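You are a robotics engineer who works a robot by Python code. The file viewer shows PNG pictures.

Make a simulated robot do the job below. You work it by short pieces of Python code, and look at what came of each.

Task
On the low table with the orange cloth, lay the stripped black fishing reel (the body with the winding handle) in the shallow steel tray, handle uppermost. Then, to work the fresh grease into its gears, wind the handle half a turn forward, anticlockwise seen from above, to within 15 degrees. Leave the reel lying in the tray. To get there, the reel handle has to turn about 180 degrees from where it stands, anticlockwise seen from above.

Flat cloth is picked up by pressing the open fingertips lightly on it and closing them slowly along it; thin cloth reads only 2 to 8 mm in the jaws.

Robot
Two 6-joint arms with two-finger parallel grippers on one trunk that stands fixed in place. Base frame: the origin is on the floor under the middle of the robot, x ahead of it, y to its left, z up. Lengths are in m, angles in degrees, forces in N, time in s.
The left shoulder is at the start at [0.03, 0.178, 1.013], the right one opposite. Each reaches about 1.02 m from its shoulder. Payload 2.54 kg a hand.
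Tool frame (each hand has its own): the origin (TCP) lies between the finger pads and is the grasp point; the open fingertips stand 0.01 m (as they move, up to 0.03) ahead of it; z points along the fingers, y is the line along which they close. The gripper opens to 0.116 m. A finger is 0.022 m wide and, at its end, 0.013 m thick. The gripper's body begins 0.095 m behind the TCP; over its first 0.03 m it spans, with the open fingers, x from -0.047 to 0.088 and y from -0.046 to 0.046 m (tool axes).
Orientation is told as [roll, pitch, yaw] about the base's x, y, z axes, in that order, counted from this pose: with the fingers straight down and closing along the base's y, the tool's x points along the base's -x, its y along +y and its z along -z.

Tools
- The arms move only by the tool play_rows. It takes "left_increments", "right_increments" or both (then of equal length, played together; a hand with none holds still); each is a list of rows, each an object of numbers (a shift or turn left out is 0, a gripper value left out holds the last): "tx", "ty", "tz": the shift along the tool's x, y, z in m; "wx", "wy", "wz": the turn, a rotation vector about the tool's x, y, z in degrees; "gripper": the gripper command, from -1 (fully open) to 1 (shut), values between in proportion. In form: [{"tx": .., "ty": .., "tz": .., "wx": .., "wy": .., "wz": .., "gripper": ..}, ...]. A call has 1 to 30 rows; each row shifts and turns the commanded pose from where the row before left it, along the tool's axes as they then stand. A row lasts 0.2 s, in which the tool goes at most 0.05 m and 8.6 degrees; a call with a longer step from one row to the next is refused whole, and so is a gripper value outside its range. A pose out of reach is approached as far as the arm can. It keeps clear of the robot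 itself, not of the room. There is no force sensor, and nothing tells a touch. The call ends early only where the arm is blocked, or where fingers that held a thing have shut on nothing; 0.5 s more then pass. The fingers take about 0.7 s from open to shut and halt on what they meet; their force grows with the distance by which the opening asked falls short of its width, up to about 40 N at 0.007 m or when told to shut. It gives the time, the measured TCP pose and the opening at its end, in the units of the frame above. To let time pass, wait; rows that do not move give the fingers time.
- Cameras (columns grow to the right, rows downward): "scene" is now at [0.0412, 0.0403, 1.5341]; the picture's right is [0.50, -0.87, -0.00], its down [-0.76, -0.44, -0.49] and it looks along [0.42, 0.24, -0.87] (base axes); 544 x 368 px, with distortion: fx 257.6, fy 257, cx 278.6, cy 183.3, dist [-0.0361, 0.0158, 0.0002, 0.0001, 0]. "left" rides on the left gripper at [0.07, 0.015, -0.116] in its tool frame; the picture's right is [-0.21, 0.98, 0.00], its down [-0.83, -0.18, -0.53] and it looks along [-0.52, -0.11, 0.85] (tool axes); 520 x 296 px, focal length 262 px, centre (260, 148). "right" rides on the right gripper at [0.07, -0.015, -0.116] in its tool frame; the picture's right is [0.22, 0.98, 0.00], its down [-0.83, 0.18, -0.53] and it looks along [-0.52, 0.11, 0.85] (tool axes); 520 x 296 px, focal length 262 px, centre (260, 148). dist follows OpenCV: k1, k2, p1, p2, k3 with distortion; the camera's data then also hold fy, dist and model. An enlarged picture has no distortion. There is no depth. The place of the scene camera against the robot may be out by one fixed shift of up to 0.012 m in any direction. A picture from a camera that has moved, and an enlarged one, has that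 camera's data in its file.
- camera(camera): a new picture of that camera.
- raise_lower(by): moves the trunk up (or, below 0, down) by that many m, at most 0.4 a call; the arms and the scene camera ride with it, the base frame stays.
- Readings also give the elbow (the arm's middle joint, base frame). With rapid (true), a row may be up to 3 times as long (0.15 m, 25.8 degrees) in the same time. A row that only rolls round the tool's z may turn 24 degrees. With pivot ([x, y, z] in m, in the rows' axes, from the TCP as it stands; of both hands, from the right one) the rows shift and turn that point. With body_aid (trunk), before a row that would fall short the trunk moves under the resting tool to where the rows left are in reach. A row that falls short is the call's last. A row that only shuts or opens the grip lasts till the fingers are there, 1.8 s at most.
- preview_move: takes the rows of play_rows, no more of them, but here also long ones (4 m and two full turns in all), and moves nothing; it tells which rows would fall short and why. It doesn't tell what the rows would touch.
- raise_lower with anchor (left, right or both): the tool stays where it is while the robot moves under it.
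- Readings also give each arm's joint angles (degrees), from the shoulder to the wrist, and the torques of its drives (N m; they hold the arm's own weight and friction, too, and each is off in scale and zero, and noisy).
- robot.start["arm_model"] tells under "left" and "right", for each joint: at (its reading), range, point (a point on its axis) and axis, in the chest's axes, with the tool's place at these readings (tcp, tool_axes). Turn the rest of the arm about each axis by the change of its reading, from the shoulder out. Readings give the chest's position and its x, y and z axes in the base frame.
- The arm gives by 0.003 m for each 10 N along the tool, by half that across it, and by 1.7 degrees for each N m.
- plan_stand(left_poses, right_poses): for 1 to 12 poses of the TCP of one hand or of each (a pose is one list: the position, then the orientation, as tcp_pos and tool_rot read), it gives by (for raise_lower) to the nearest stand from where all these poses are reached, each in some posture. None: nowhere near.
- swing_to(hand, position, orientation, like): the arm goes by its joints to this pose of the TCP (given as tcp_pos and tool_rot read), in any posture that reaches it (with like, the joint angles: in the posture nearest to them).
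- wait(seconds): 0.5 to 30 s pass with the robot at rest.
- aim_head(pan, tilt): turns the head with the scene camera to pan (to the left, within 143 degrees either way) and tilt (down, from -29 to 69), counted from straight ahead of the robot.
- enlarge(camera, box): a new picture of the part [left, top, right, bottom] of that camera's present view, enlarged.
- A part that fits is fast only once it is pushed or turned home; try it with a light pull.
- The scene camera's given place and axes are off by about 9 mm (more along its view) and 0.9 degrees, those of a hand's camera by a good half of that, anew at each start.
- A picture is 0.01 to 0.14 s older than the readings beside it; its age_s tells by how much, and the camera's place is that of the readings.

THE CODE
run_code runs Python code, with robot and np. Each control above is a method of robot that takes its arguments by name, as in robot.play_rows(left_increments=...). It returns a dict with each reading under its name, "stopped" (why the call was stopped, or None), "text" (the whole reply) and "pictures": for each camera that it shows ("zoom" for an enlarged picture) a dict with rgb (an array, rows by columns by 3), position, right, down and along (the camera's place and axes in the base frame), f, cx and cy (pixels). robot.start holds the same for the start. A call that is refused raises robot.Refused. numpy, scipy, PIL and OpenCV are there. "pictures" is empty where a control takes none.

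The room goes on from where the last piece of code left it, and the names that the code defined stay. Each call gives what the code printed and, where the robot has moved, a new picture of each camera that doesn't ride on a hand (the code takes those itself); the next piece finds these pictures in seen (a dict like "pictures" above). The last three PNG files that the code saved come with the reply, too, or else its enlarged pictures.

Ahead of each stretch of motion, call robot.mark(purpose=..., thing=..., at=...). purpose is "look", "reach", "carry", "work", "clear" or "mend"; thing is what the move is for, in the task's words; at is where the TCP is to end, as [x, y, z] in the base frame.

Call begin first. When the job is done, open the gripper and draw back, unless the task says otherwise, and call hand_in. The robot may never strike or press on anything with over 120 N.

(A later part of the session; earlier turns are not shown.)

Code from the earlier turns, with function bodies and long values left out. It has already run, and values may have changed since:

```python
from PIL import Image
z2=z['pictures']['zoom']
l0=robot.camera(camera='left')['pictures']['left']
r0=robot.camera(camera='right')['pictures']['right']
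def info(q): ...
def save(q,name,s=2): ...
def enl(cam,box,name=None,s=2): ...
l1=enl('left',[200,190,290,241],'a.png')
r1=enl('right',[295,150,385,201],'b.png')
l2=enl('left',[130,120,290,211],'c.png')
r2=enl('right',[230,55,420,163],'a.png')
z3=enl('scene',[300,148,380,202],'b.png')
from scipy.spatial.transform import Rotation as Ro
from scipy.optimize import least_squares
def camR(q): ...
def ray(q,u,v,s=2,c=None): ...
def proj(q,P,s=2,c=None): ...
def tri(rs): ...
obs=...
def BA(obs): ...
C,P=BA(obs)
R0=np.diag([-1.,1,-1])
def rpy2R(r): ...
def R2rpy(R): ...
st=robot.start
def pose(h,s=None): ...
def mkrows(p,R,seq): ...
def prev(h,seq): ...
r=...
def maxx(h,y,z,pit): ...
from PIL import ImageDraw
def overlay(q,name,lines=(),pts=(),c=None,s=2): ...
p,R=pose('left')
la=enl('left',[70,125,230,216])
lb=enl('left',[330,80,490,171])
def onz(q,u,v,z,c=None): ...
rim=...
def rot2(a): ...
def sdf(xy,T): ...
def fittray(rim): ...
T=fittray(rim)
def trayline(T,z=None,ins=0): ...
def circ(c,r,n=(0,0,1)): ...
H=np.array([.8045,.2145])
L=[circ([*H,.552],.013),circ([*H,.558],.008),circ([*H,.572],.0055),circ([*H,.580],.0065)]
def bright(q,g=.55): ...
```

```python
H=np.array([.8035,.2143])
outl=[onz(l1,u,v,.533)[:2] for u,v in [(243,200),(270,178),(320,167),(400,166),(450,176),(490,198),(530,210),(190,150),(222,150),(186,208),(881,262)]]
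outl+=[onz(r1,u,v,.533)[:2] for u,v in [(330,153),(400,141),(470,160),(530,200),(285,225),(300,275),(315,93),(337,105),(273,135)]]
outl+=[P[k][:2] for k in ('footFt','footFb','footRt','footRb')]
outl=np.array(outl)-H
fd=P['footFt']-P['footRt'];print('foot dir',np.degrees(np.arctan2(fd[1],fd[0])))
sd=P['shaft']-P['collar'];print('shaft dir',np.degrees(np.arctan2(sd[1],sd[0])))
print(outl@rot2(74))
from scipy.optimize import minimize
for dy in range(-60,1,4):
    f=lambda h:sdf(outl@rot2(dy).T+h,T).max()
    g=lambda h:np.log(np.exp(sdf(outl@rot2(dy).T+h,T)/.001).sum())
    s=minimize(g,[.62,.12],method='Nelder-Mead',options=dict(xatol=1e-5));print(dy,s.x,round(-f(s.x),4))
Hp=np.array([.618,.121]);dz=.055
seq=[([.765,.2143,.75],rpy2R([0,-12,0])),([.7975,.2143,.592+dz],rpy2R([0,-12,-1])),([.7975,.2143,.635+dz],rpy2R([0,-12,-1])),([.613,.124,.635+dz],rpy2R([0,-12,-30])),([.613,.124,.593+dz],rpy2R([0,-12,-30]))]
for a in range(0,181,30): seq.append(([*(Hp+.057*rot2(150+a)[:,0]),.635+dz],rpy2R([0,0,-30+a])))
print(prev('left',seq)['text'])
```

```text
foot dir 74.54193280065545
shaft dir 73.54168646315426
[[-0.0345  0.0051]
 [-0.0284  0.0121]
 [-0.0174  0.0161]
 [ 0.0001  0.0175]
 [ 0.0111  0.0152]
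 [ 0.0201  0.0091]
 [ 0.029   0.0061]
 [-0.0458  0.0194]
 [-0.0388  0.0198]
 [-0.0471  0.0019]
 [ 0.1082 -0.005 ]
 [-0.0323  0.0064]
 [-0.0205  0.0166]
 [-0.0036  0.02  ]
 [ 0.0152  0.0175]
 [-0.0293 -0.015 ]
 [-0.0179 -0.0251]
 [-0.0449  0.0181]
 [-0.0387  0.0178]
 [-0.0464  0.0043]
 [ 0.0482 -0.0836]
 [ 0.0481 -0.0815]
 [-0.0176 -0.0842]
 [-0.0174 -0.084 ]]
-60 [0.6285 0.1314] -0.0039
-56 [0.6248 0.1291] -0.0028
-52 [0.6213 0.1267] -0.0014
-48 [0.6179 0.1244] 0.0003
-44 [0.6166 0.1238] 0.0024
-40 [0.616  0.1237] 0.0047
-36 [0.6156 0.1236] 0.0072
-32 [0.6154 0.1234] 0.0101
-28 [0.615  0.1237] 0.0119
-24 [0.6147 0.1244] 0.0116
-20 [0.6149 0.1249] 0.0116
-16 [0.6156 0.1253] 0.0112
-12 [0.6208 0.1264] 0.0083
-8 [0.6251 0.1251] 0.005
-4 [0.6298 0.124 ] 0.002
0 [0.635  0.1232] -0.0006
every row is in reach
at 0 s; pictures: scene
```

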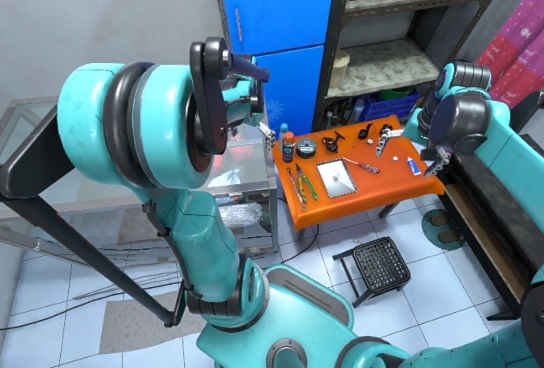

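```python
for y in (0.08,0.06,0.04,0.02,0.0,-0.03):
    print(y,prev('left',[([.615,.2,.69],rpy2R([0,0,60])),([.615,y,.69],rpy2R([0,0,90]))])['text'])
def handcam(h,p,R):
    q0=l0 if h=='left' else r0;p0,Rr=pose(h,robot.start)
    M=R@Rr.T;return dict(position=np.array(p)+M@(q0['position']-p0),right=M@q0['right'],down=M@q0['down'],along=M@q0['along'],f=q0['f'],cx=260,cy=148)
pts=np.array([[.8035,.2143,.58],[.615,.124,.55],[.558,.124,.64],P['trFL'],P['trFR'],P['trNL'],P['trNR']])
for pos,yaw in (([.5067,-.0441,.917],0),([.51,-.13,.917],0),([.51,-.13,.917],15),([.51,-.13,.917],25)):
    print(pos,yaw,np.round(proj(handcam('right',pos,rpy2R([0,0,yaw])),pts)).tolist())
```

```text
0.08 every row is in reach
0.06 every row is in reach
0.04 left hand would fall short: row 2 (row 2: the arm would meet the other arm; short by 0.012 m and 2.0 degrees; the last pose is in reach with the trunk moved by 0.05 m; with body_aid the robot looks for a place from which the rows are in reach)
0.02 left hand would fall short: row 2 (row 2: the arm would meet the other arm; short by 0.032 m and 5.0 degrees; the last pose is in reach with the trunk moved by 0.1 m; with body_aid the robot looks for a place from which the rows are in reach)
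0.0 left hand would fall short: row 2 (row 2: the arm would meet the other arm; short by 0.053 m and 8.0 degrees; the last pose is in reach with the trunk moved by 0.15 m; with body_aid the robot looks for a place from which the rows are in reach)
-0.03 left hand would fall short: row 2 (row 2: the arm would meet the other arm; short by 0.083 m and 11.0 degrees; no clear posture reaches the last pose from here; it does with the tool turned by [11.0, -11.0, 0.0] degrees about the base axes; with body_aid the robot looks for a place from which the rows are in reach)
[0.5067, -0.0441, 0.917] 0 [[685.0, 393.0], [664.0, 219.0], [715.0, 201.0], [729.0, 283.0], [627.0, 331.0], [663.0, 150.0], [552.0, 214.0]]
[0.51, -0.13, 0.917] 0 [[755.0, 403.0], [745.0, 233.0], [816.0, 218.0], [802.0, 294.0], [696.0, 341.0], [748.0, 166.0], [633.0, 228.0]]
[0.51, -0.13, 0.917] 15 [[661.0, 438.0], [688.0, 278.0], [756.0, 280.0], [724.0, 346.0], [620.0, 369.0], [705.0, 217.0], [588.0, 249.0]]
[0.51, -0.13, 0.917] 25 [[598.0, 450.0], [648.0, 300.0], [713.0, 312.0], [670.0, 370.0], [568.0, 379.0], [673.0, 244.0], [556.0, 257.0]]
at 0 s; pictures: scene
```

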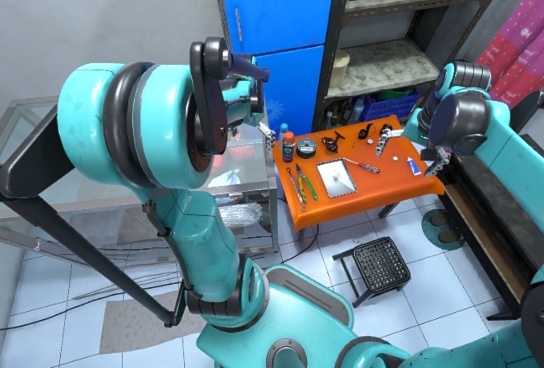

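```python
from scipy.spatial.transform import Slerp
def G(w): return float(np.clip(1-2*w/.116,-1,1))
def ease(t): return t*t*(3-2*t)
def slerp(Ra,Rb,s): return Ra@Ro.from_rotvec(Ro.from_matrix(Ra.T@Rb).as_rotvec()*s).as_matrix()
def show(r): print(r['text'])
cmd={'left':pose('left')}
def play(h,seq):
    global st
    rows=mkrows(*cmd[h],seq)
    r=robot.play_rows(**{h+'_increments':rows});st={**st,**r};cmd[h]=(np.array(seq[-1][0],float),seq[-1][1]);show(r);return r
p,R=cmd['left'];Rg=rpy2R([0,-12,-1]);p1=np.array([.774,.2148,.745])
N=13;seq=[]
for i in range(1,N+1):
    s=ease(i/N);x=p+(p1-p)*s;x[2]=p[2]+(p1[2]-p[2])*s**2.2
    seq.append((x,slerp(R,Rg,s),G(.116+(.054-.116)*min(1,s*1.3))))
print(prev('left',seq)['text'])
robot.mark(purpose='reach',thing='stripped black fishing reel',at=[.7975,.2143,.592])
play('left',seq)
l3=robot.camera(camera='left')['pictures']['left'];l3['cam']='left'
def zoomat(cam,Pt,w,name=None,g=1):
    q=robot.camera(camera=cam)['pictures'][cam];u,v=proj(q,np.array(Pt),1,C[cam]);Hh,W=q['rgb'].shape[:2];h=w*Hh/W
    u=np.clip(u,w/2,W-w/2);v=np.clip(v,h/2,Hh-h/2)
    q=robot.enlarge(camera=cam,box=[int(u-w/2),int(v-h/2),int(u+w/2),int(v+h/2)])['pictures']['zoom'];q['cam']=cam
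    if name: save(bright(q,g),name)
    return q
l4=zoomat('left',[.81,.225,.56],220,'a.png',.7)
r=robot.raise_lower(by=-.05);st={**st,**r};show(r)
cmd['left']=(cmd['left'][0]+[0,0,-.05],cmd['left'][1])
l5=zoomat('left',[.81,.225,.56],260,'b.png',.7)
l6=robot.camera(camera='left')['pictures']['left'];l6['cam']='left';save(l6,'c.png')
```

```text
every row is in reach
time: 3.9
left_tcp_pos: [0.7752, 0.2161, 0.7499]
left_tool_rot: [0.0, -12.1, -0.7]
left_gripper_width: 0.0536
left_joint angles: [3.1, 63.7, 0.0, 123.0, 0.8, 77.8, -3.9]
left_joint torques: [0.58, -33.24, 0.07, -7.41, 0.03, -0.32, 0.07]
left_elbow: [0.3442, 0.1953, 1.1703]
right_tcp_pos: [0.5062, -0.0459, 0.9718]
right_tool_rot: [0.0, 0.2, 0.1]
right_gripper_width: 0.1161
right_joint angles: [-15.6, 15.4, 0.0, 114.4, -0.1, 89.9, 15.6]
right_joint torques: [0.23, -15.27, 0.97, -12.82, -0.19, 0.06, 0.06]
right_elbow: [0.1182, -0.152, 1.3539]
left joints allow a turn about the tool's z of: [160.0, -170.0]
trunk travel left (down, up): [-0.061, 0.479]
chest position: [0.0039, 0.0002, 1.0124]
chest axes: [[1.0, 0.0, -0.0035], [0.0, 1.0, -0.0005], [0.0035, 0.0005, 1.0]]
head pan, tilt: [30.0, 60.7]
time: 5.2
left_tcp_pos: [0.7733, 0.2155, 0.6987]
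left_tool_rot: [0.0, -12.0, -0.7]
left_gripper_width: 0.0536
left_joint angles: [3.1, 63.7, 0.0, 123.0, 0.8, 77.8, -3.9]
left_joint torques: [0.25, -32.63, 0.33, -7.31, 0.0, -0.3, 0.18]
left_elbow: [0.3468, 0.1945, 1.1203]
right_tcp_pos: [0.5061, -0.0457, 0.9207]
right_tool_rot: [0.0, 0.2, 0.1]
right_gripper_width: 0.1161
right_joint angles: [-15.7, 15.4, 0.0, 114.4, -0.1, 89.9, 15.7]
right_joint torques: [1.12, -16.1, 0.53, -11.96, -0.05, 0.07, 0.07]
right_elbow: [0.1227, -0.1532, 1.3031]
trunk travel left (down, up): [-0.011, 0.529]
chest position: [0.0042, 0.0011, 0.9626]
chest axes: [[1.0, 0.0, -0.0035], [0.0, 1.0, -0.0005], [0.0035, 0.0005, 1.0]]
head pan, tilt: [30.0, 60.7]
at 5 s; pictures: scene, a.png, b.png, c.png
```

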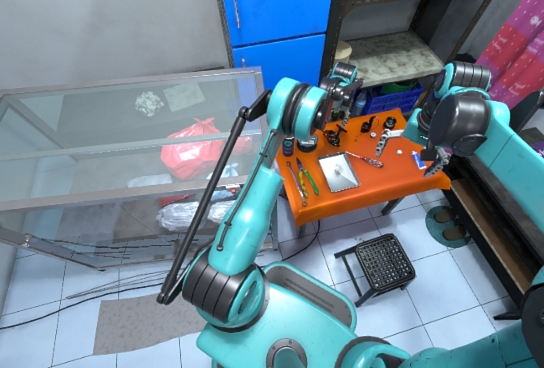

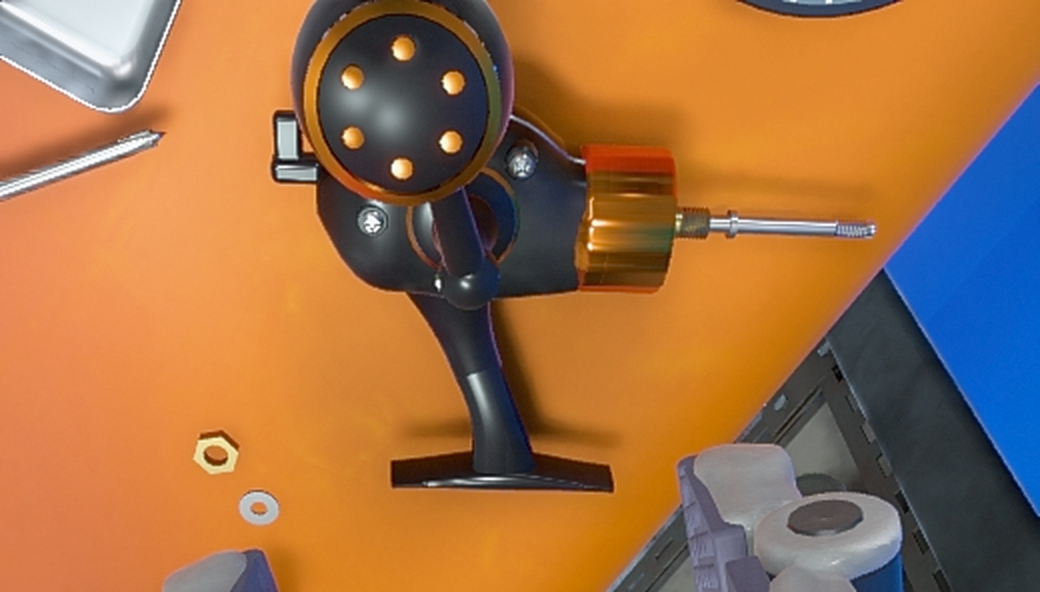

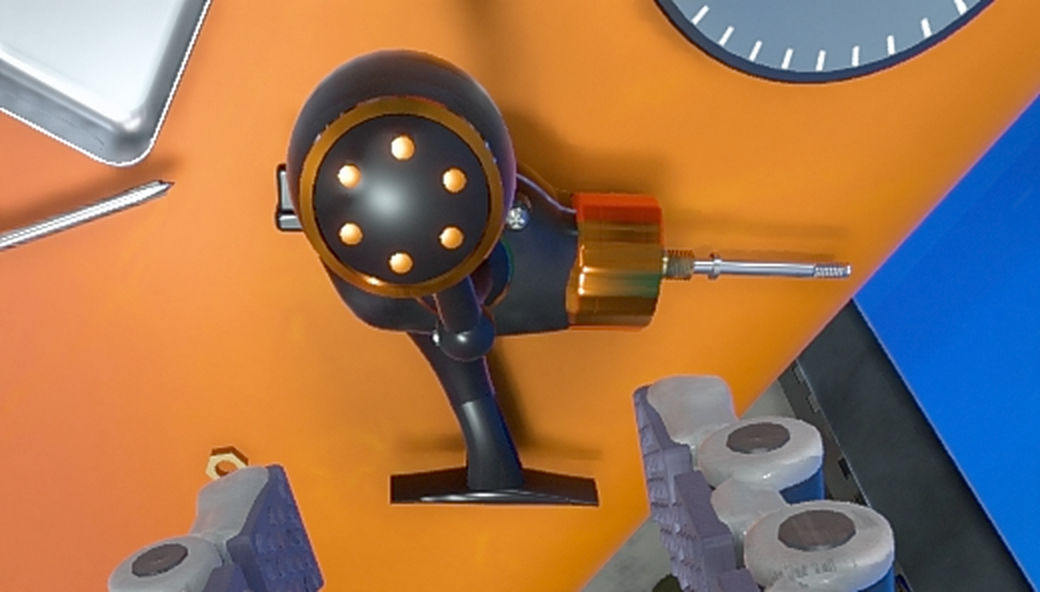

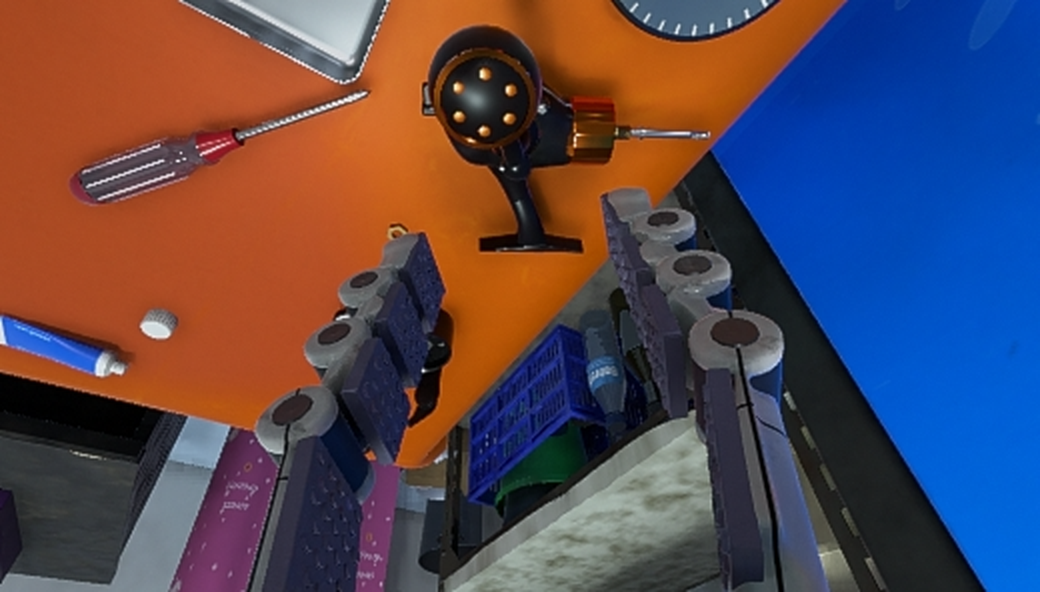

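```python
p,R=pose('left')
r3=zoomat('right',[.78,.215,.62],200,'a.png',.7)
z5=zoomat('scene',[.78,.215,.62],60,'b.png',.7)
l7=enl('left',[180,80,340,171]);l7['cam']='left'
w=st['left_gripper_width']/2
L=[[p+R@np.array(x) for x in ([-.011,sg*w,.005],[-.011,sg*w,.027],[.011,sg*w,.027],[.011,sg*w,.005])] for sg in (1,-1)]
overlay(l7,'c.png',L)
```

```text
{'position': [0.6804, 0.2312, 0.7992], 'right': [0.2222, 0.974, 0.0449], 'down': [0.6935, -0.1902, 0.695], 'along': [0.6853, -0.1233, -0.7177], 'f': 850.2, 'cx': 260.0, 'cy': 221.1, 'age_s': 0.049} (296, 520, 3)
at 5 s; pictures: a.png, b.png, c.png
```

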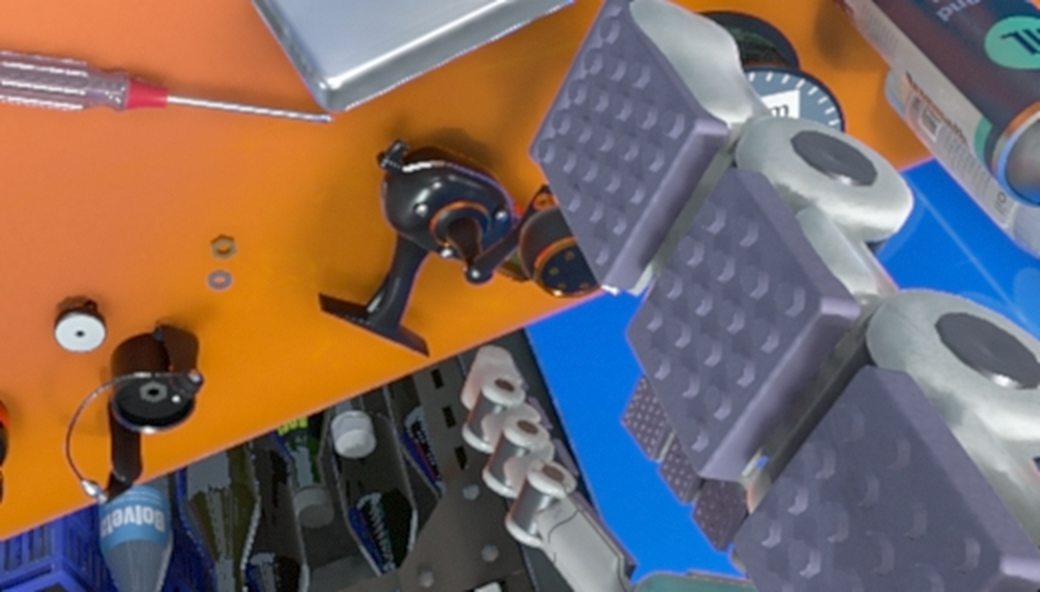

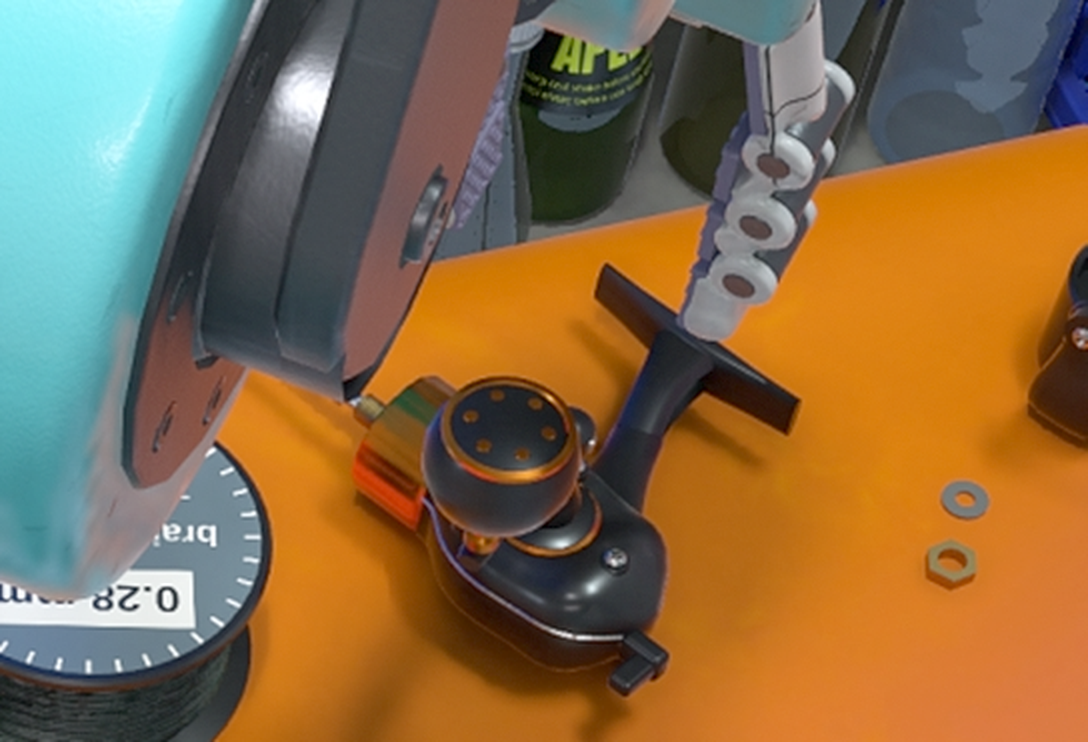

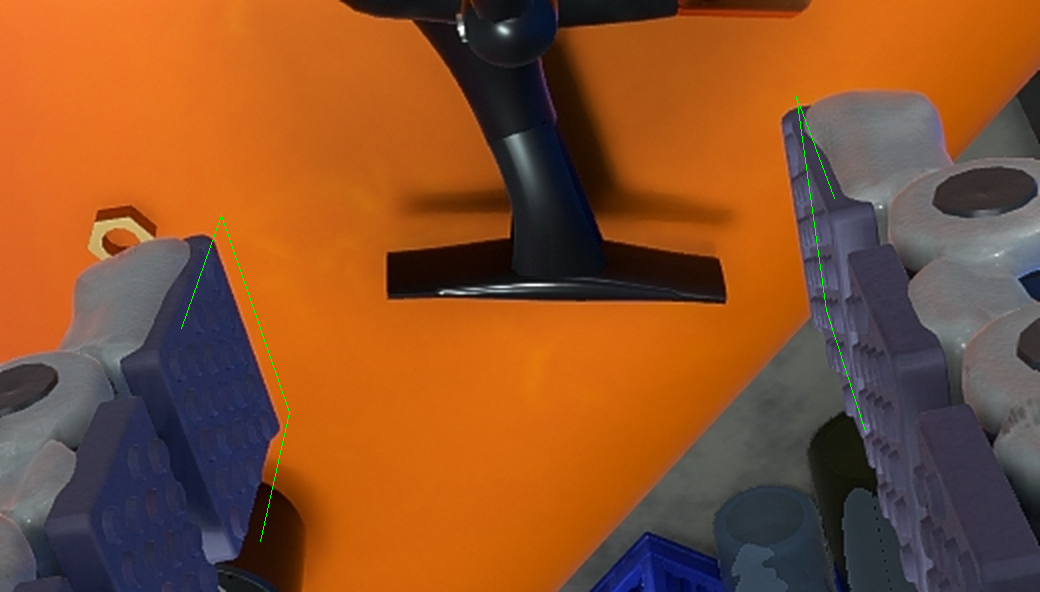

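```python
add={
'washer':[(l4,259,507),(r3,219,279),(z5,965,499)],
'nut':[(l4,215,454),(r3,223,247),(z5,951,560),(l7,119,238)],
'sdtip':[(l4,166,133),(l5,175,183),(r3,333,119)],
'shaft':[(l4,875,230),(l5,851,270)],
'collar':[(l4,733,224),(l5,716,266)],
'knob':[(l4,402,110),(l5,402,207),(z5,510,425)],
'footFt':[(l4,613,492),(l5,598,505),(r3,429,356),(z5,607,263)],
'footRt':[(l4,391,487),(l5,391,503),(r3,322,312),(z5,802,401)],
'footRb':[(l4,391,462),(l5,391,475),(r3,319,294),(z5,789,435)],
'scA':[(l4,372,221),(z5,616,557),(r3,421,209)],
'scB':[(l4,522,162),(r3,500,215)],
'ball':[(l1,381,386),(r1,482,359),(z2,583,322),(l4,469,280),(l5,466,333),(r3,478,269)],
}
obs2={k:obs.get(k,[])+add.get(k,[]) for k in list(obs)+['ball'] if k!='hub'}
def BA2(obs):
    names=list(obs);cams=['scene','left','right']
    key=lambda q:(q['cam'],)+tuple(np.round(q['position'],4))
    sts=sorted({key(q) for v in obs.values() for q,_,_ in v})
    P0=np.array([tri([ray(q,u,v,2,C[q['cam']]) for q,u,v in obs[k]])[0] for k in names])
    sig={'scene':[.005,.005,.008]+[np.radians(.55)]*3,'left':[.0015,.0015,.002]+[np.radians(.3)]*3,'right':[.003,.003,.004]+[np.radians(.3)]*3}
    ss=np.array([.001]*3+[np.radians(.1)]*3);n=18+6*len(sts)
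    def un(x): return {c:x[6*i:6*i+6] for i,c in enumerate(cams)},{s:x[18+6*i:24+6*i] for i,s in enumerate(sts)},x[n:].reshape(-1,3)
    def res(x):
        Cc,S,Pp=un(x)
        r=[Cc[c]/np.array(sig[c]) for c in cams]+[S[s]/ss for s in sts]
        for k,p in zip(names,Pp):
            for q,u,v in obs[k]: r.append((proj(q,p,2,Cc[q['cam']]+S[key(q)])-[u,v])/2.)
        return np.concatenate(r)
    s=least_squares(res,np.r_[np.concatenate([C[c] for c in cams]),np.zeros(n-18),P0.ravel()],x_scale=.01,max_nfev=12)
    Cc,S,Pp=un(s.x);Pp=dict(zip(names,Pp))
    for c in cams: print(c,Cc[c][:3],np.degrees(Cc[c][3:]))
    for k in sts: print(k[0],np.array(k[1:]),S[k][:3],np.degrees(S[k][3:]))
    for k in names: print(k,Pp[k],np.round(max(np.linalg.norm(proj(q,Pp[k],2,Cc[q['cam']]+S[key(q)])-[u,v]) for q,u,v in obs[k]),1))
    return Cc,S,Pp
C2,S2,P2=BA2(obs2)
print(np.round(proj(r3,np.array([p+R@np.array(x) for x in ([.011,w,.025],[-.011,w,.025],[-.011,w,.003])]),2,C2['right'])))
```

```text
scene [-0.0077  0.0129  0.0072] [ 0.0057 -0.3593  0.0415]
left [ 0.0004  0.0008 -0.0003] [ 0.3188 -0.3823  0.1088]
right [-0.0017  0.0012 -0.0023] [-0.1615 -0.1527 -0.3294]
left [0.3407 0.3854 1.0206] [-0.0004  0.0011 -0.0003] [-0.0688 -0.0485  0.0288]
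left [0.6804 0.2312 0.7992] [ 0.0007 -0.0004  0.0006] [ 0.0397  0.029  -0.0148]
left [0.6823 0.2326 0.8471] [-0.0001 -0.0004 -0.0004] [ 0.0645 -0.0229 -0.002 ]
right [ 0.437  -0.0598  1.0355] [-0.0003  0.0003  0.    ] [-0.0247 -0.0348  0.0352]
right [ 0.4373 -0.06    1.0866] [ 0.0001 -0.0002 -0.0002] [ 0.0068  0.0179 -0.0718]
scene [0.0412 0.0403 1.5341] [-0.0002  0.0003  0.0002] [ 0.0107 -0.0064  0.0134]
scene [0.0428 0.0398 1.4845] [-0.0001  0.0003 -0.0001] [-0.0105 -0.0055 -0.0121]
washer [0.8889 0.1237 0.5199] 1.1
nut [0.8649 0.1191 0.5233] 2.0
sdtip [0.7734 0.1433 0.5283] 2.2
shaft [0.8375 0.3129 0.5365] 0.9
collar [0.8269 0.2769 0.5366] 0.9
knob [0.7468 0.2125 0.6421] 3.2
footFt [0.8958 0.2339 0.543 ] 1.2
footFb [0.8939 0.2345 0.5315] 2.3
footRt [0.8782 0.1708 0.5424] 1.8
footRb [0.8774 0.1709 0.5298] 2.3
scA [0.797  0.1899 0.5535] 1.6
scB [0.7926 0.2275 0.5526] 1.3
scC [0.8207 0.2114 0.5523] 2.0
lever [0.7738 0.1757 0.5372] 3.5
knobstem [0.7455 0.2122 0.602 ] 2.0
trFL [0.6766 0.2249 0.5375] 3.8
trFR [0.7668 0.138  0.5325] 4.1
trNL [0.5537 0.1016 0.5374] 1.6
trNR [0.6407 0.0143 0.5361] 0.6
sdneck [0.7783 0.0644 0.5298] 2.3
spool [0.729  0.3057 0.5647] 0.5
cancap [0.6496 0.3595 0.6881] 2.0
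ball [0.8029 0.2115 0.5836] 3.0
[[647. 380.]
 [625. 427.]
 [651. 464.]]
at 5 s; pictures: none, as the robot has not moved
```

```python
C=C2;P=P2
T=fittray(rim)
H=P['ball'][:2].copy()
cmd['left']=pose('left');p,R=cmd['left']
pg=np.array([.7982,.2115,.5955]);N=7
seq=[(p+(pg-p)*ease(i/N),slerp(R,Rg,ease(i/N)),G(.054+(.036-.054)*ease(i/N))) for i in range(1,N+1)]
t=prev('left',seq)['text'];print(t)
if 'every row' in t:
    robot.mark(purpose='reach',thing='stripped black fishing reel',at=pg.tolist())
    play('left',seq)
    l8=zoomat('left',[.80,.212,.575],300,'a.png',.7)
    r4=zoomat('right',[.80,.205,.57],90,'b.png',.7)
    z6=zoomat('scene',[.80,.212,.575],48,'c.png',.7)
```

```text
[ 0.6603  0.1202  0.5336 45.2847  0.0898  0.0648  0.0086] 0.0007786016804767093
every row is in reach
time: 7.1
left_tcp_pos: [0.7993, 0.2104, 0.5957]
left_tool_rot: [0.1, -12.1, -1.5]
left_gripper_width: 0.0356
left_joint angles: [2.7, 79.9, 0.0, 124.8, 0.7, 77.7, -4.2]
left_joint torques: [1.02, -34.26, 0.03, -7.55, 0.09, -0.37, 0.09]
left_elbow: [0.3768, 0.1956, 1.0271]
right_tcp_pos: [0.506, -0.0461, 0.9205]
right_tool_rot: [0.0, 0.2, 0.0]
right_gripper_width: 0.1161
right_joint angles: [-15.7, 15.4, 0.0, 114.4, -0.1, 89.9, 15.6]
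right_joint torques: [0.73, -14.8, 0.4, -12.06, -0.07, 0.17, 0.08]
right_elbow: [0.1222, -0.152, 1.3054]
left joints allow a turn about the tool's z of: [160.0, -170.0]
trunk travel left (down, up): [-0.011, 0.529]
chest position: [0.0043, 0.0011, 0.9625]
chest axes: [[1.0, 0.0, -0.0036], [0.0, 1.0, -0.0005], [0.0036, 0.0005, 1.0]]
head pan, tilt: [30.0, 60.7]
at 7 s; pictures: scene, a.png, b.png, c.png
```

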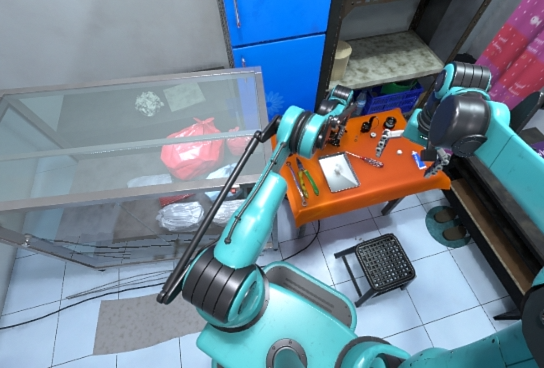

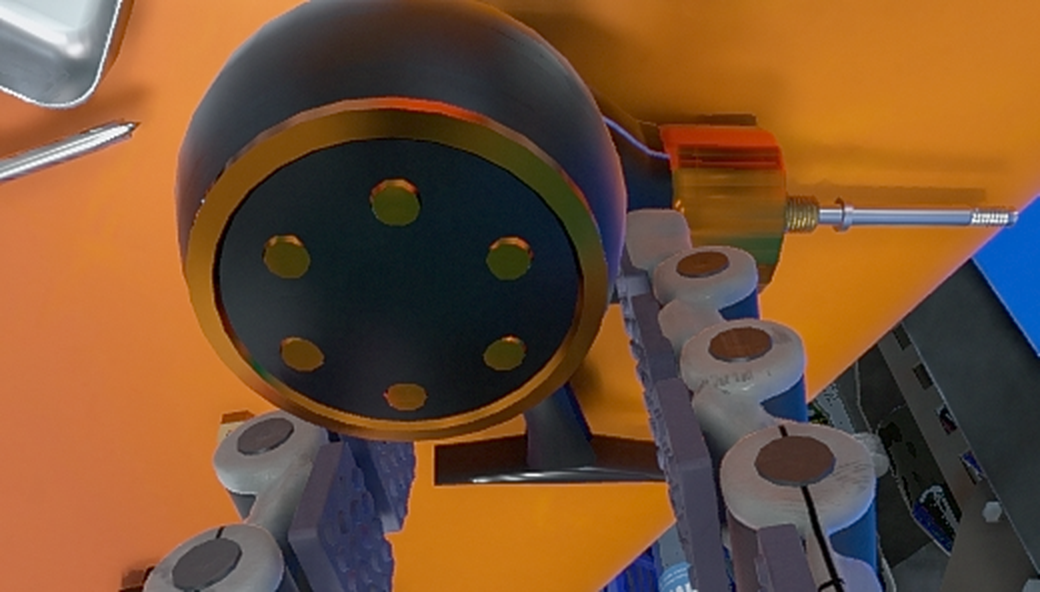

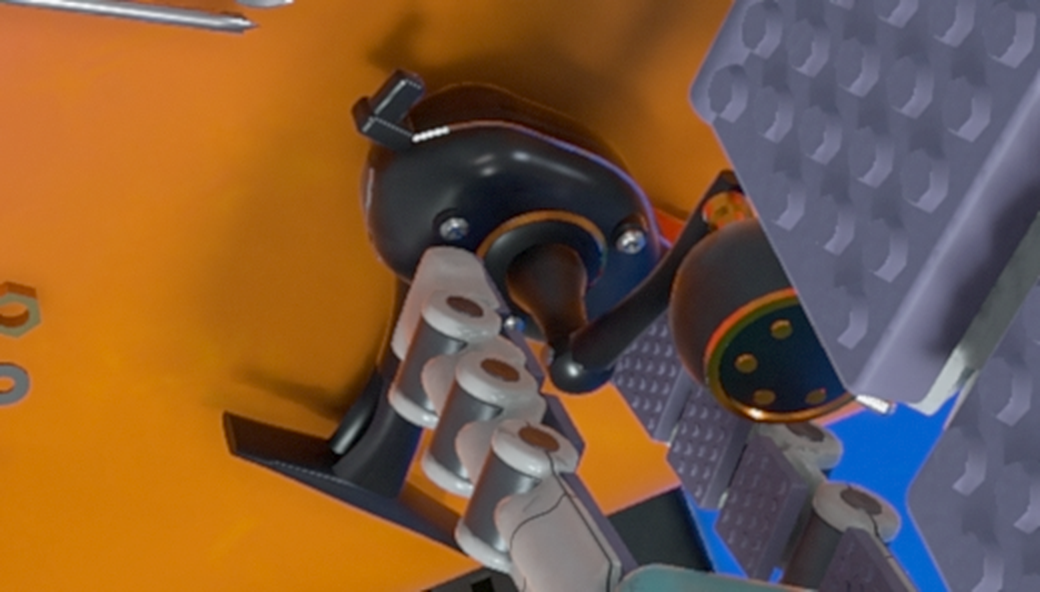

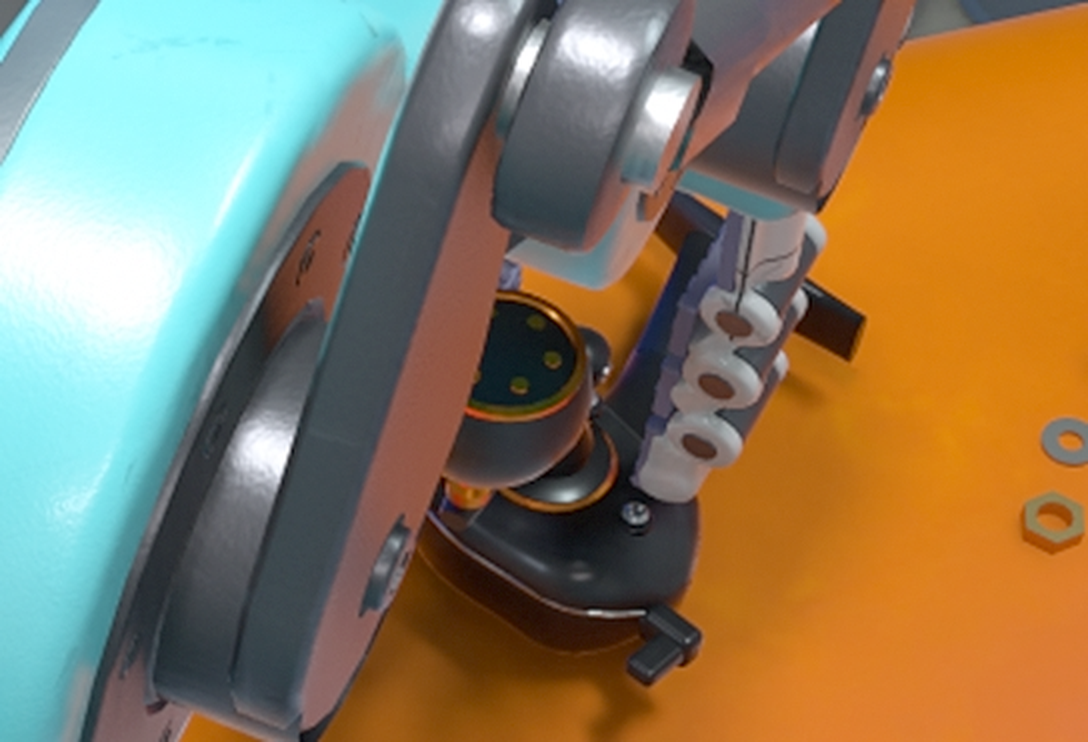

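```python
def tr(*v): return tri([ray(q,u,w,2,C[q['cam']]) for q,u,w in v])
p,R=pose('left')
k,e=tr((r4,464,306),(z6,699,444),(l8,265,436));print('knuckle',k,e,R.T@(k-p))
k,e=tr((r4,464,306),(z6,699,444));print('knuckle',k,e,R.T@(k-p))
k,e=tr((r4,583,359),(z6,583,355));print('ball',k,e,R.T@(k-p))
k,e=tr((r4,470,252),(z6,636,480));print('tip',k,e,R.T@(k-p))
k,e=tr((r4,788,364),(l8,400,305),(z6,505,350));print('knob',k,e,R.T@(k-p))
L=[[p+R@np.array(x) for x in ([-.011,0,.007],[-.011,0,.029],[.011,0,.029],[.011,0,.007],[-.011,0,.007])]]
overlay(bright(r4,.6),'a.png',L,[P['ball'],P['scA'],P['scB'],P['footRt']],c=C['right'])
```

```text
knuckle [0.7825 0.1769 0.6032] [0.0044, 0.0037, 0.0076] [ 0.014  -0.0339 -0.0107]
knuckle [0.7855 0.1793 0.5936] [0.0006, 0.0006] [ 0.0131 -0.0314 -0.0007]
ball [0.7952 0.2082 0.592 ] [0.0012, 0.0012] [ 0.0047 -0.0023  0.0027]
tip [0.7942 0.1908 0.5655] [0.0011, 0.0011] [ 0.0108 -0.0198  0.0286]
knob [0.7469 0.2125 0.642 ] [0.0002, 0.0003, 0.0005] [ 0.0416  0.0008 -0.0563]
at 7 s; pictures: a.png
```

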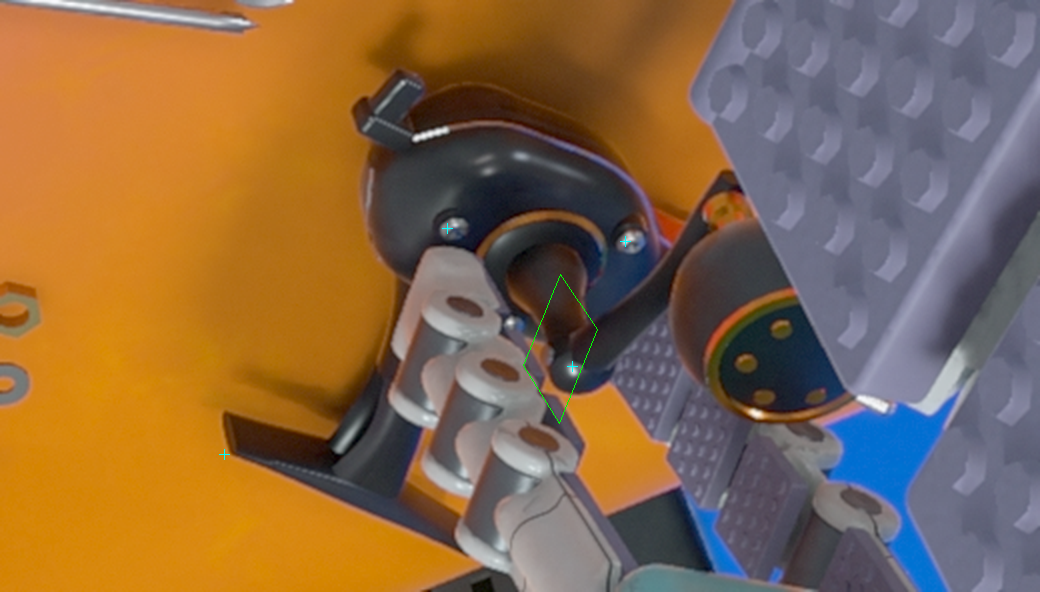

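```python
pg2=pg+[0,.001,0]
play('left',[(pg2,Rg,G(.02)),(pg2,Rg,G(.012)),(pg2,Rg,1.0)])
l9=zoomat('left',[.80,.225,.56],340,'a.png',.7)
r5=zoomat('right',[.80,.205,.57],90,'b.png',.7)
```

```text
time: 8.3
left_tcp_pos: [0.7997, 0.2123, 0.5941]
left_tool_rot: [0.0, -12.0, -1.5]
left_gripper_width: 0.0123
left_joint angles: [2.7, 80.0, 0.0, 124.8, 0.8, 77.8, -4.3]
left_joint torques: [-0.12, -35.17, -0.05, -7.85, 0.0, -0.28, 0.11]
left_elbow: [0.3808, 0.1955, 1.0254]
right_tcp_pos: [0.5061, -0.046, 0.9204]
right_tool_rot: [0.0, 0.2, 0.1]
right_gripper_width: 0.1161
right_joint angles: [-15.7, 15.4, 0.0, 114.4, -0.1, 89.9, 15.6]
right_joint torques: [0.78, -15.28, 0.49, -12.41, -0.04, 0.11, 0.06]
right_elbow: [0.1222, -0.152, 1.3054]
left joints allow a turn about the tool's z of: [160.0, -170.0]
trunk travel left (down, up): [-0.011, 0.529]
chest position: [0.0043, 0.0011, 0.9625]
chest axes: [[1.0, 0.0, -0.0037], [0.0, 1.0, -0.0005], [0.0037, 0.0005, 1.0]]
head pan, tilt: [30.0, 60.7]
at 8 s; pictures: scene, a.png, b.png
```

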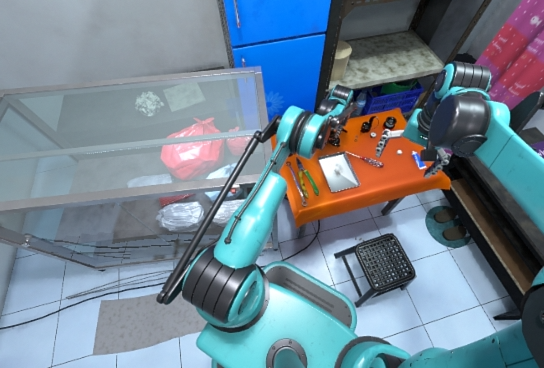

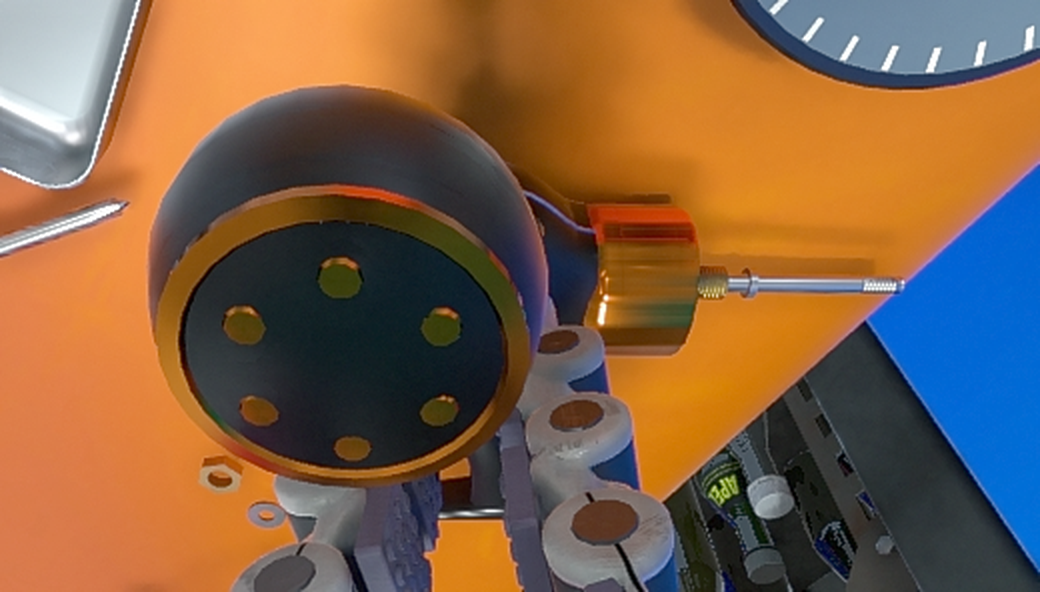

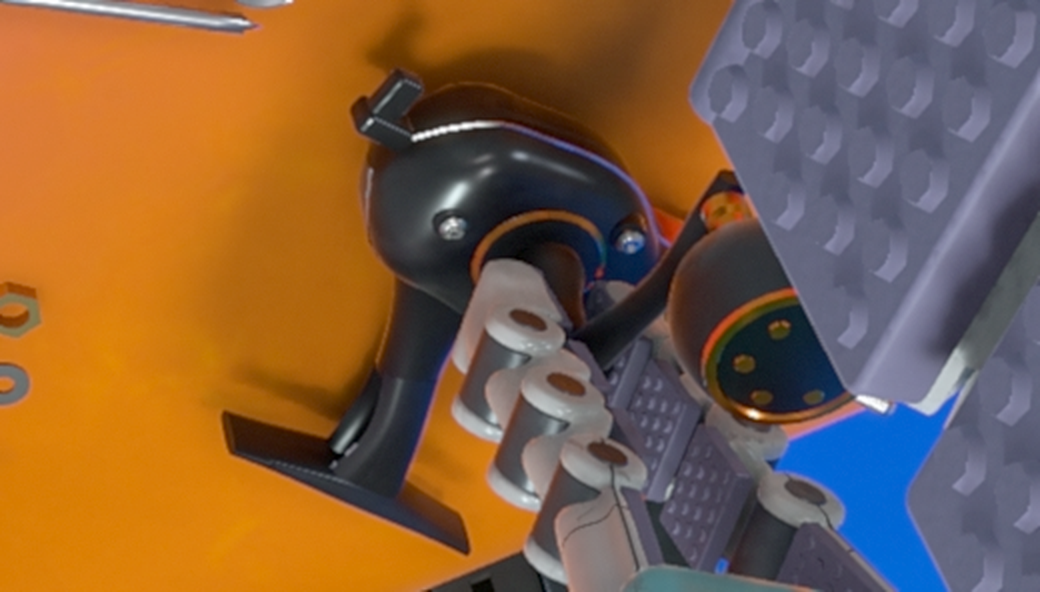

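```python
T=np.array([.6594,.1197,.5365,45.3,.09,.065,.009])
pgm,Rgm=pose('left')
def Rz(a): return Ro.from_euler('z',a,degrees=True).as_matrix()
hub0=np.r_[H,.5836];hubT=np.array([.6152,.1212,.5836]);dyaw=-26
pc,Rc=cmd['left'];off=pc-hub0
N=16;seq=[]
for i in range(1,N+1):
    t=i/N;s=ease(np.clip((t-.17)/.83,0,1));zz=.048*ease(min(1,t/.36))-.018*ease(np.clip((t-.65)/.35,0,1))
    hb=hub0+(hubT-hub0)*s+[0,0,zz];M=Rz(dyaw*s)
    seq.append((hb+M@off,M@Rc))
t=prev('left',seq)['text'];print(t)
if 'every row' in t:
    robot.mark(purpose='carry',thing='stripped black fishing reel',at=(hubT+Rz(dyaw)@off+[0,0,.001]).tolist())
    play('left',seq)
    l10=robot.camera(camera='left')['pictures']['left'];l10['cam']='left';save(l10,'a.png')
    r6=zoomat('right',[.65,.12,.56],190,'b.png',.8)
    z7=zoomat('scene',[.65,.12,.56],75,'c.png',.8)
```

```text
every row is in reach
time: 12.0
left_tcp_pos: [0.6124, 0.1242, 0.6253]
left_tool_rot: [0.1, -11.7, -27.4]
left_gripper_width: 0.0123
left_joint angles: [-3.3, 55.8, 0.0, 154.1, 4.9, 79.0, -24.6]
left_joint torques: [-0.48, -27.18, 0.24, -4.03, 0.12, -0.38, 0.1]
left_elbow: [0.3241, 0.1589, 1.1643]
right_tcp_pos: [0.5061, -0.0453, 0.9217]
right_tool_rot: [0.0, 0.2, 0.0]
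right_gripper_width: 0.1161
right_joint angles: [-15.7, 15.5, 0.0, 114.5, -0.1, 89.9, 15.6]
right_joint torques: [0.39, -15.54, 0.4, -12.6, -0.12, 0.1, 0.02]
right_elbow: [0.1215, -0.1522, 1.3054]
left joints allow a turn about the tool's z of: [140.0, -190.0]
trunk travel left (down, up): [-0.011, 0.529]
chest position: [0.0041, 0.0008, 0.9625]
chest axes: [[1.0, 0.0, -0.0034], [0.0, 1.0, -0.0002], [0.0034, 0.0002, 1.0]]
head pan, tilt: [30.0, 60.7]
at 12 s; pictures: scene, a.png, b.png, c.png
```

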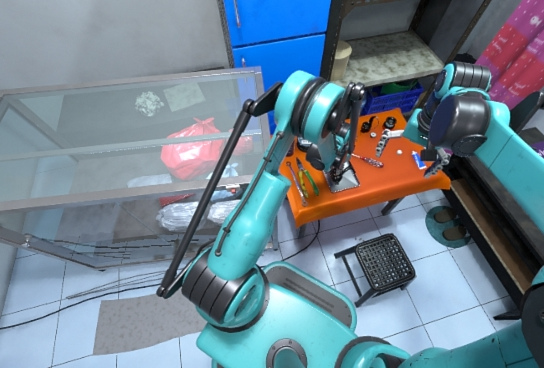

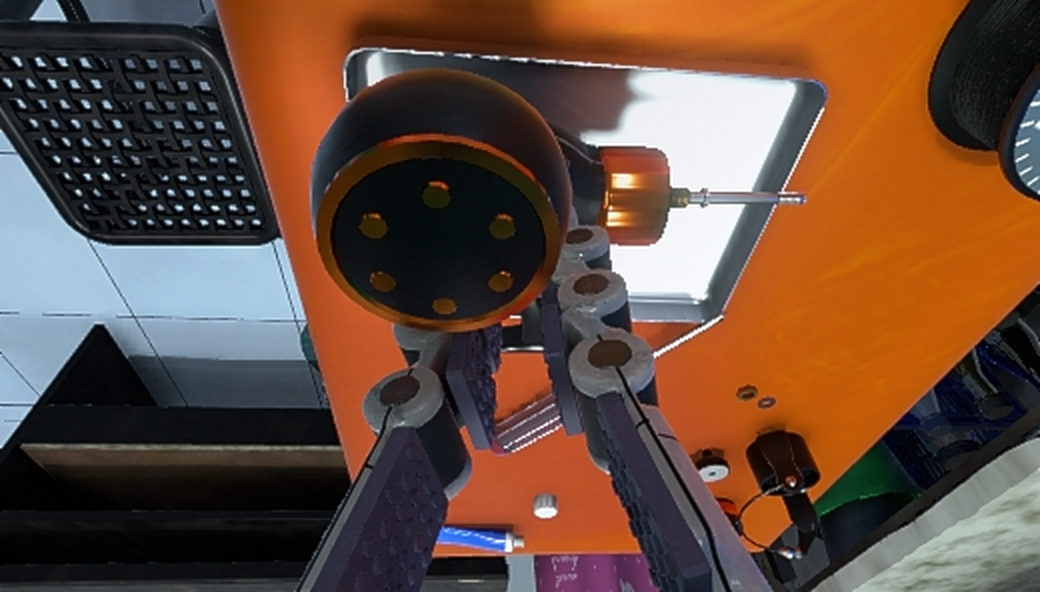

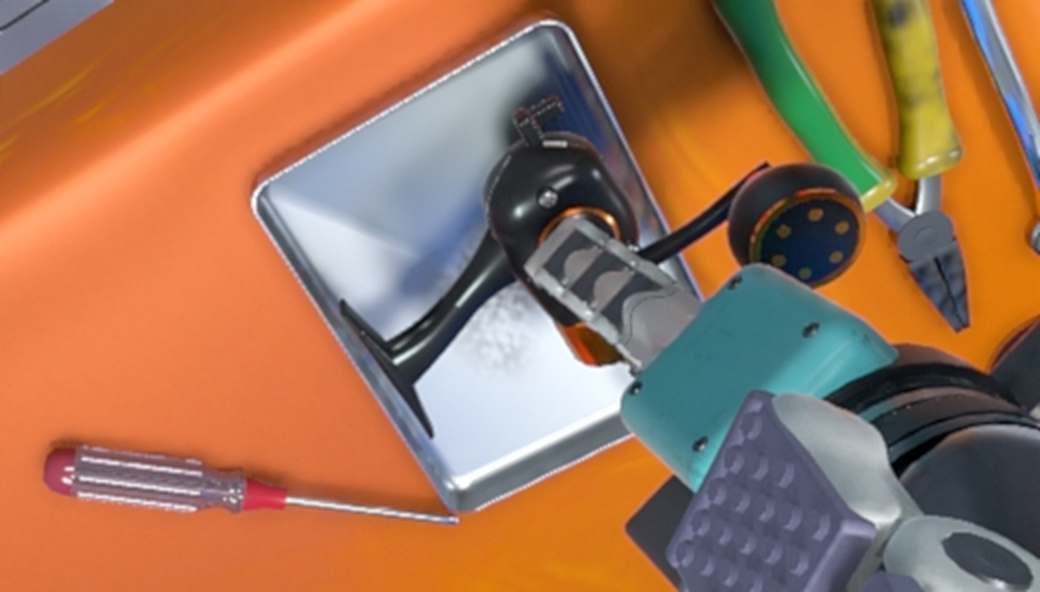

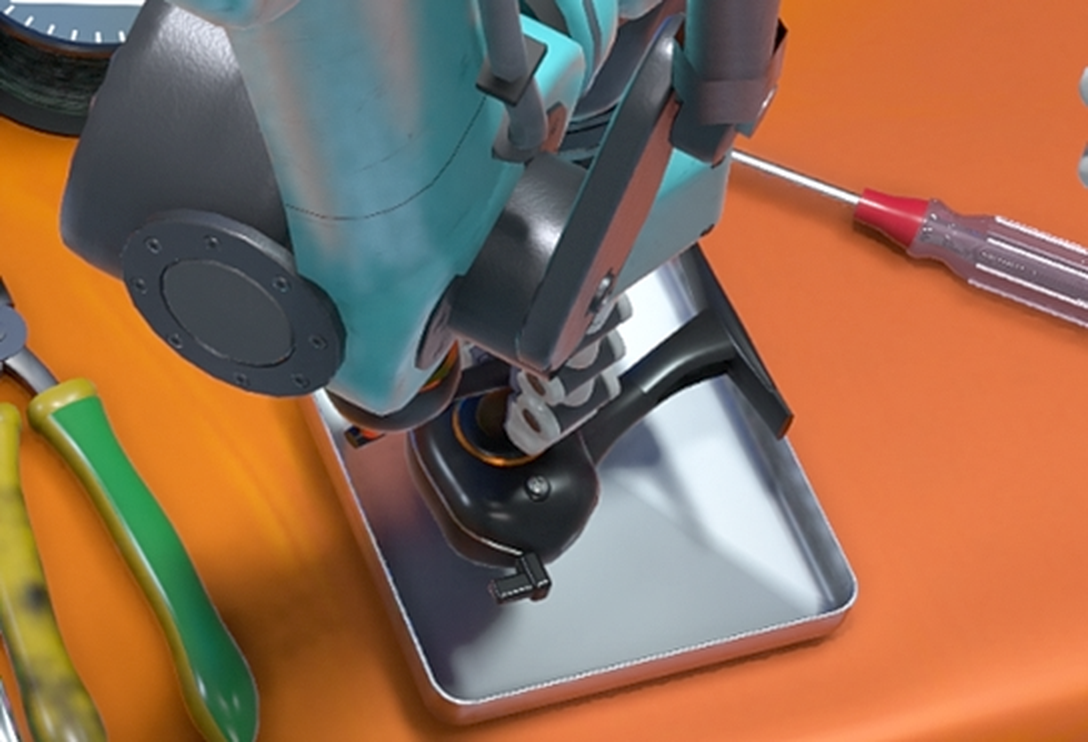

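```python
p,R=pose('left')
def held(x): return p+R@(Rgm.T@(np.asarray(x)-pgm))
print('shaft in hand cam now',(806,198),'as at the grasp',proj(l10,held(onz(l9,906,286,P['shaft'][2])),2,C['left']))
for k,v in {'footRt':[(r6,341,314),(z7,794,417)],'footRb':[(r6,342,298),(z7,783,439)],'scA':[(r6,547,198),(z7,538,487)],'knob':[(r6,812,245),(l10,440,254)],'trNL':[(r6,555,20),(z7,447,700),(l10,350,52)],'trNR':[(r6,253,195),(z7,855,605)]}.items():
    x,e=tr(*v);print(k,x,e,held(P[k]) if k[:2]!='tr' else P[k],round(float(sdf(x[:2],T)),4))
for k in ('shaft','footFt','lever'): print(k,held(P[k]),sdf(held(P[k])[:2],T))
overlay(l10,'a.png',[trayline(T)],[held(P[k])-[0,0,.03] for k in ('shaft','footFt','footRt','lever')],c=C['left'])
```

```text
shaft in hand cam now (806, 198) as at the grasp [812.2581 201.0574]
footRt [0.6623 0.0517 0.5774] [0.0001, 0.0001] [0.6648 0.0528 0.5731] -0.0151
footRb [0.6593 0.0519 0.57  ] [0.0001, 0.0001] [0.664  0.0533 0.5605] -0.0174
scA [0.5992 0.1044 0.5871] [0.0002, 0.0002] [0.6    0.1054 0.5847] -0.033
knob [0.5637 0.1482 0.6749] [0.0009, 0.0009] [0.5651 0.1473 0.6735] 0.0231
trNL [0.5529 0.1017 0.5377] [0.0004, 0.0006, 0.0009] [0.5537 0.1016 0.5374] 0.0008
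trNR [0.6391 0.014  0.5397] [0.0008, 0.0008] [0.6407 0.0143 0.5361] 0.0003
shaft [0.6901 0.1985 0.5677] -0.012396177417835413
footFt [0.7081 0.1019 0.5737] -0.017903654074324878
lever [0.5729 0.1028 0.5685] -0.015385885379066738
at 12 s; pictures: a.png
```

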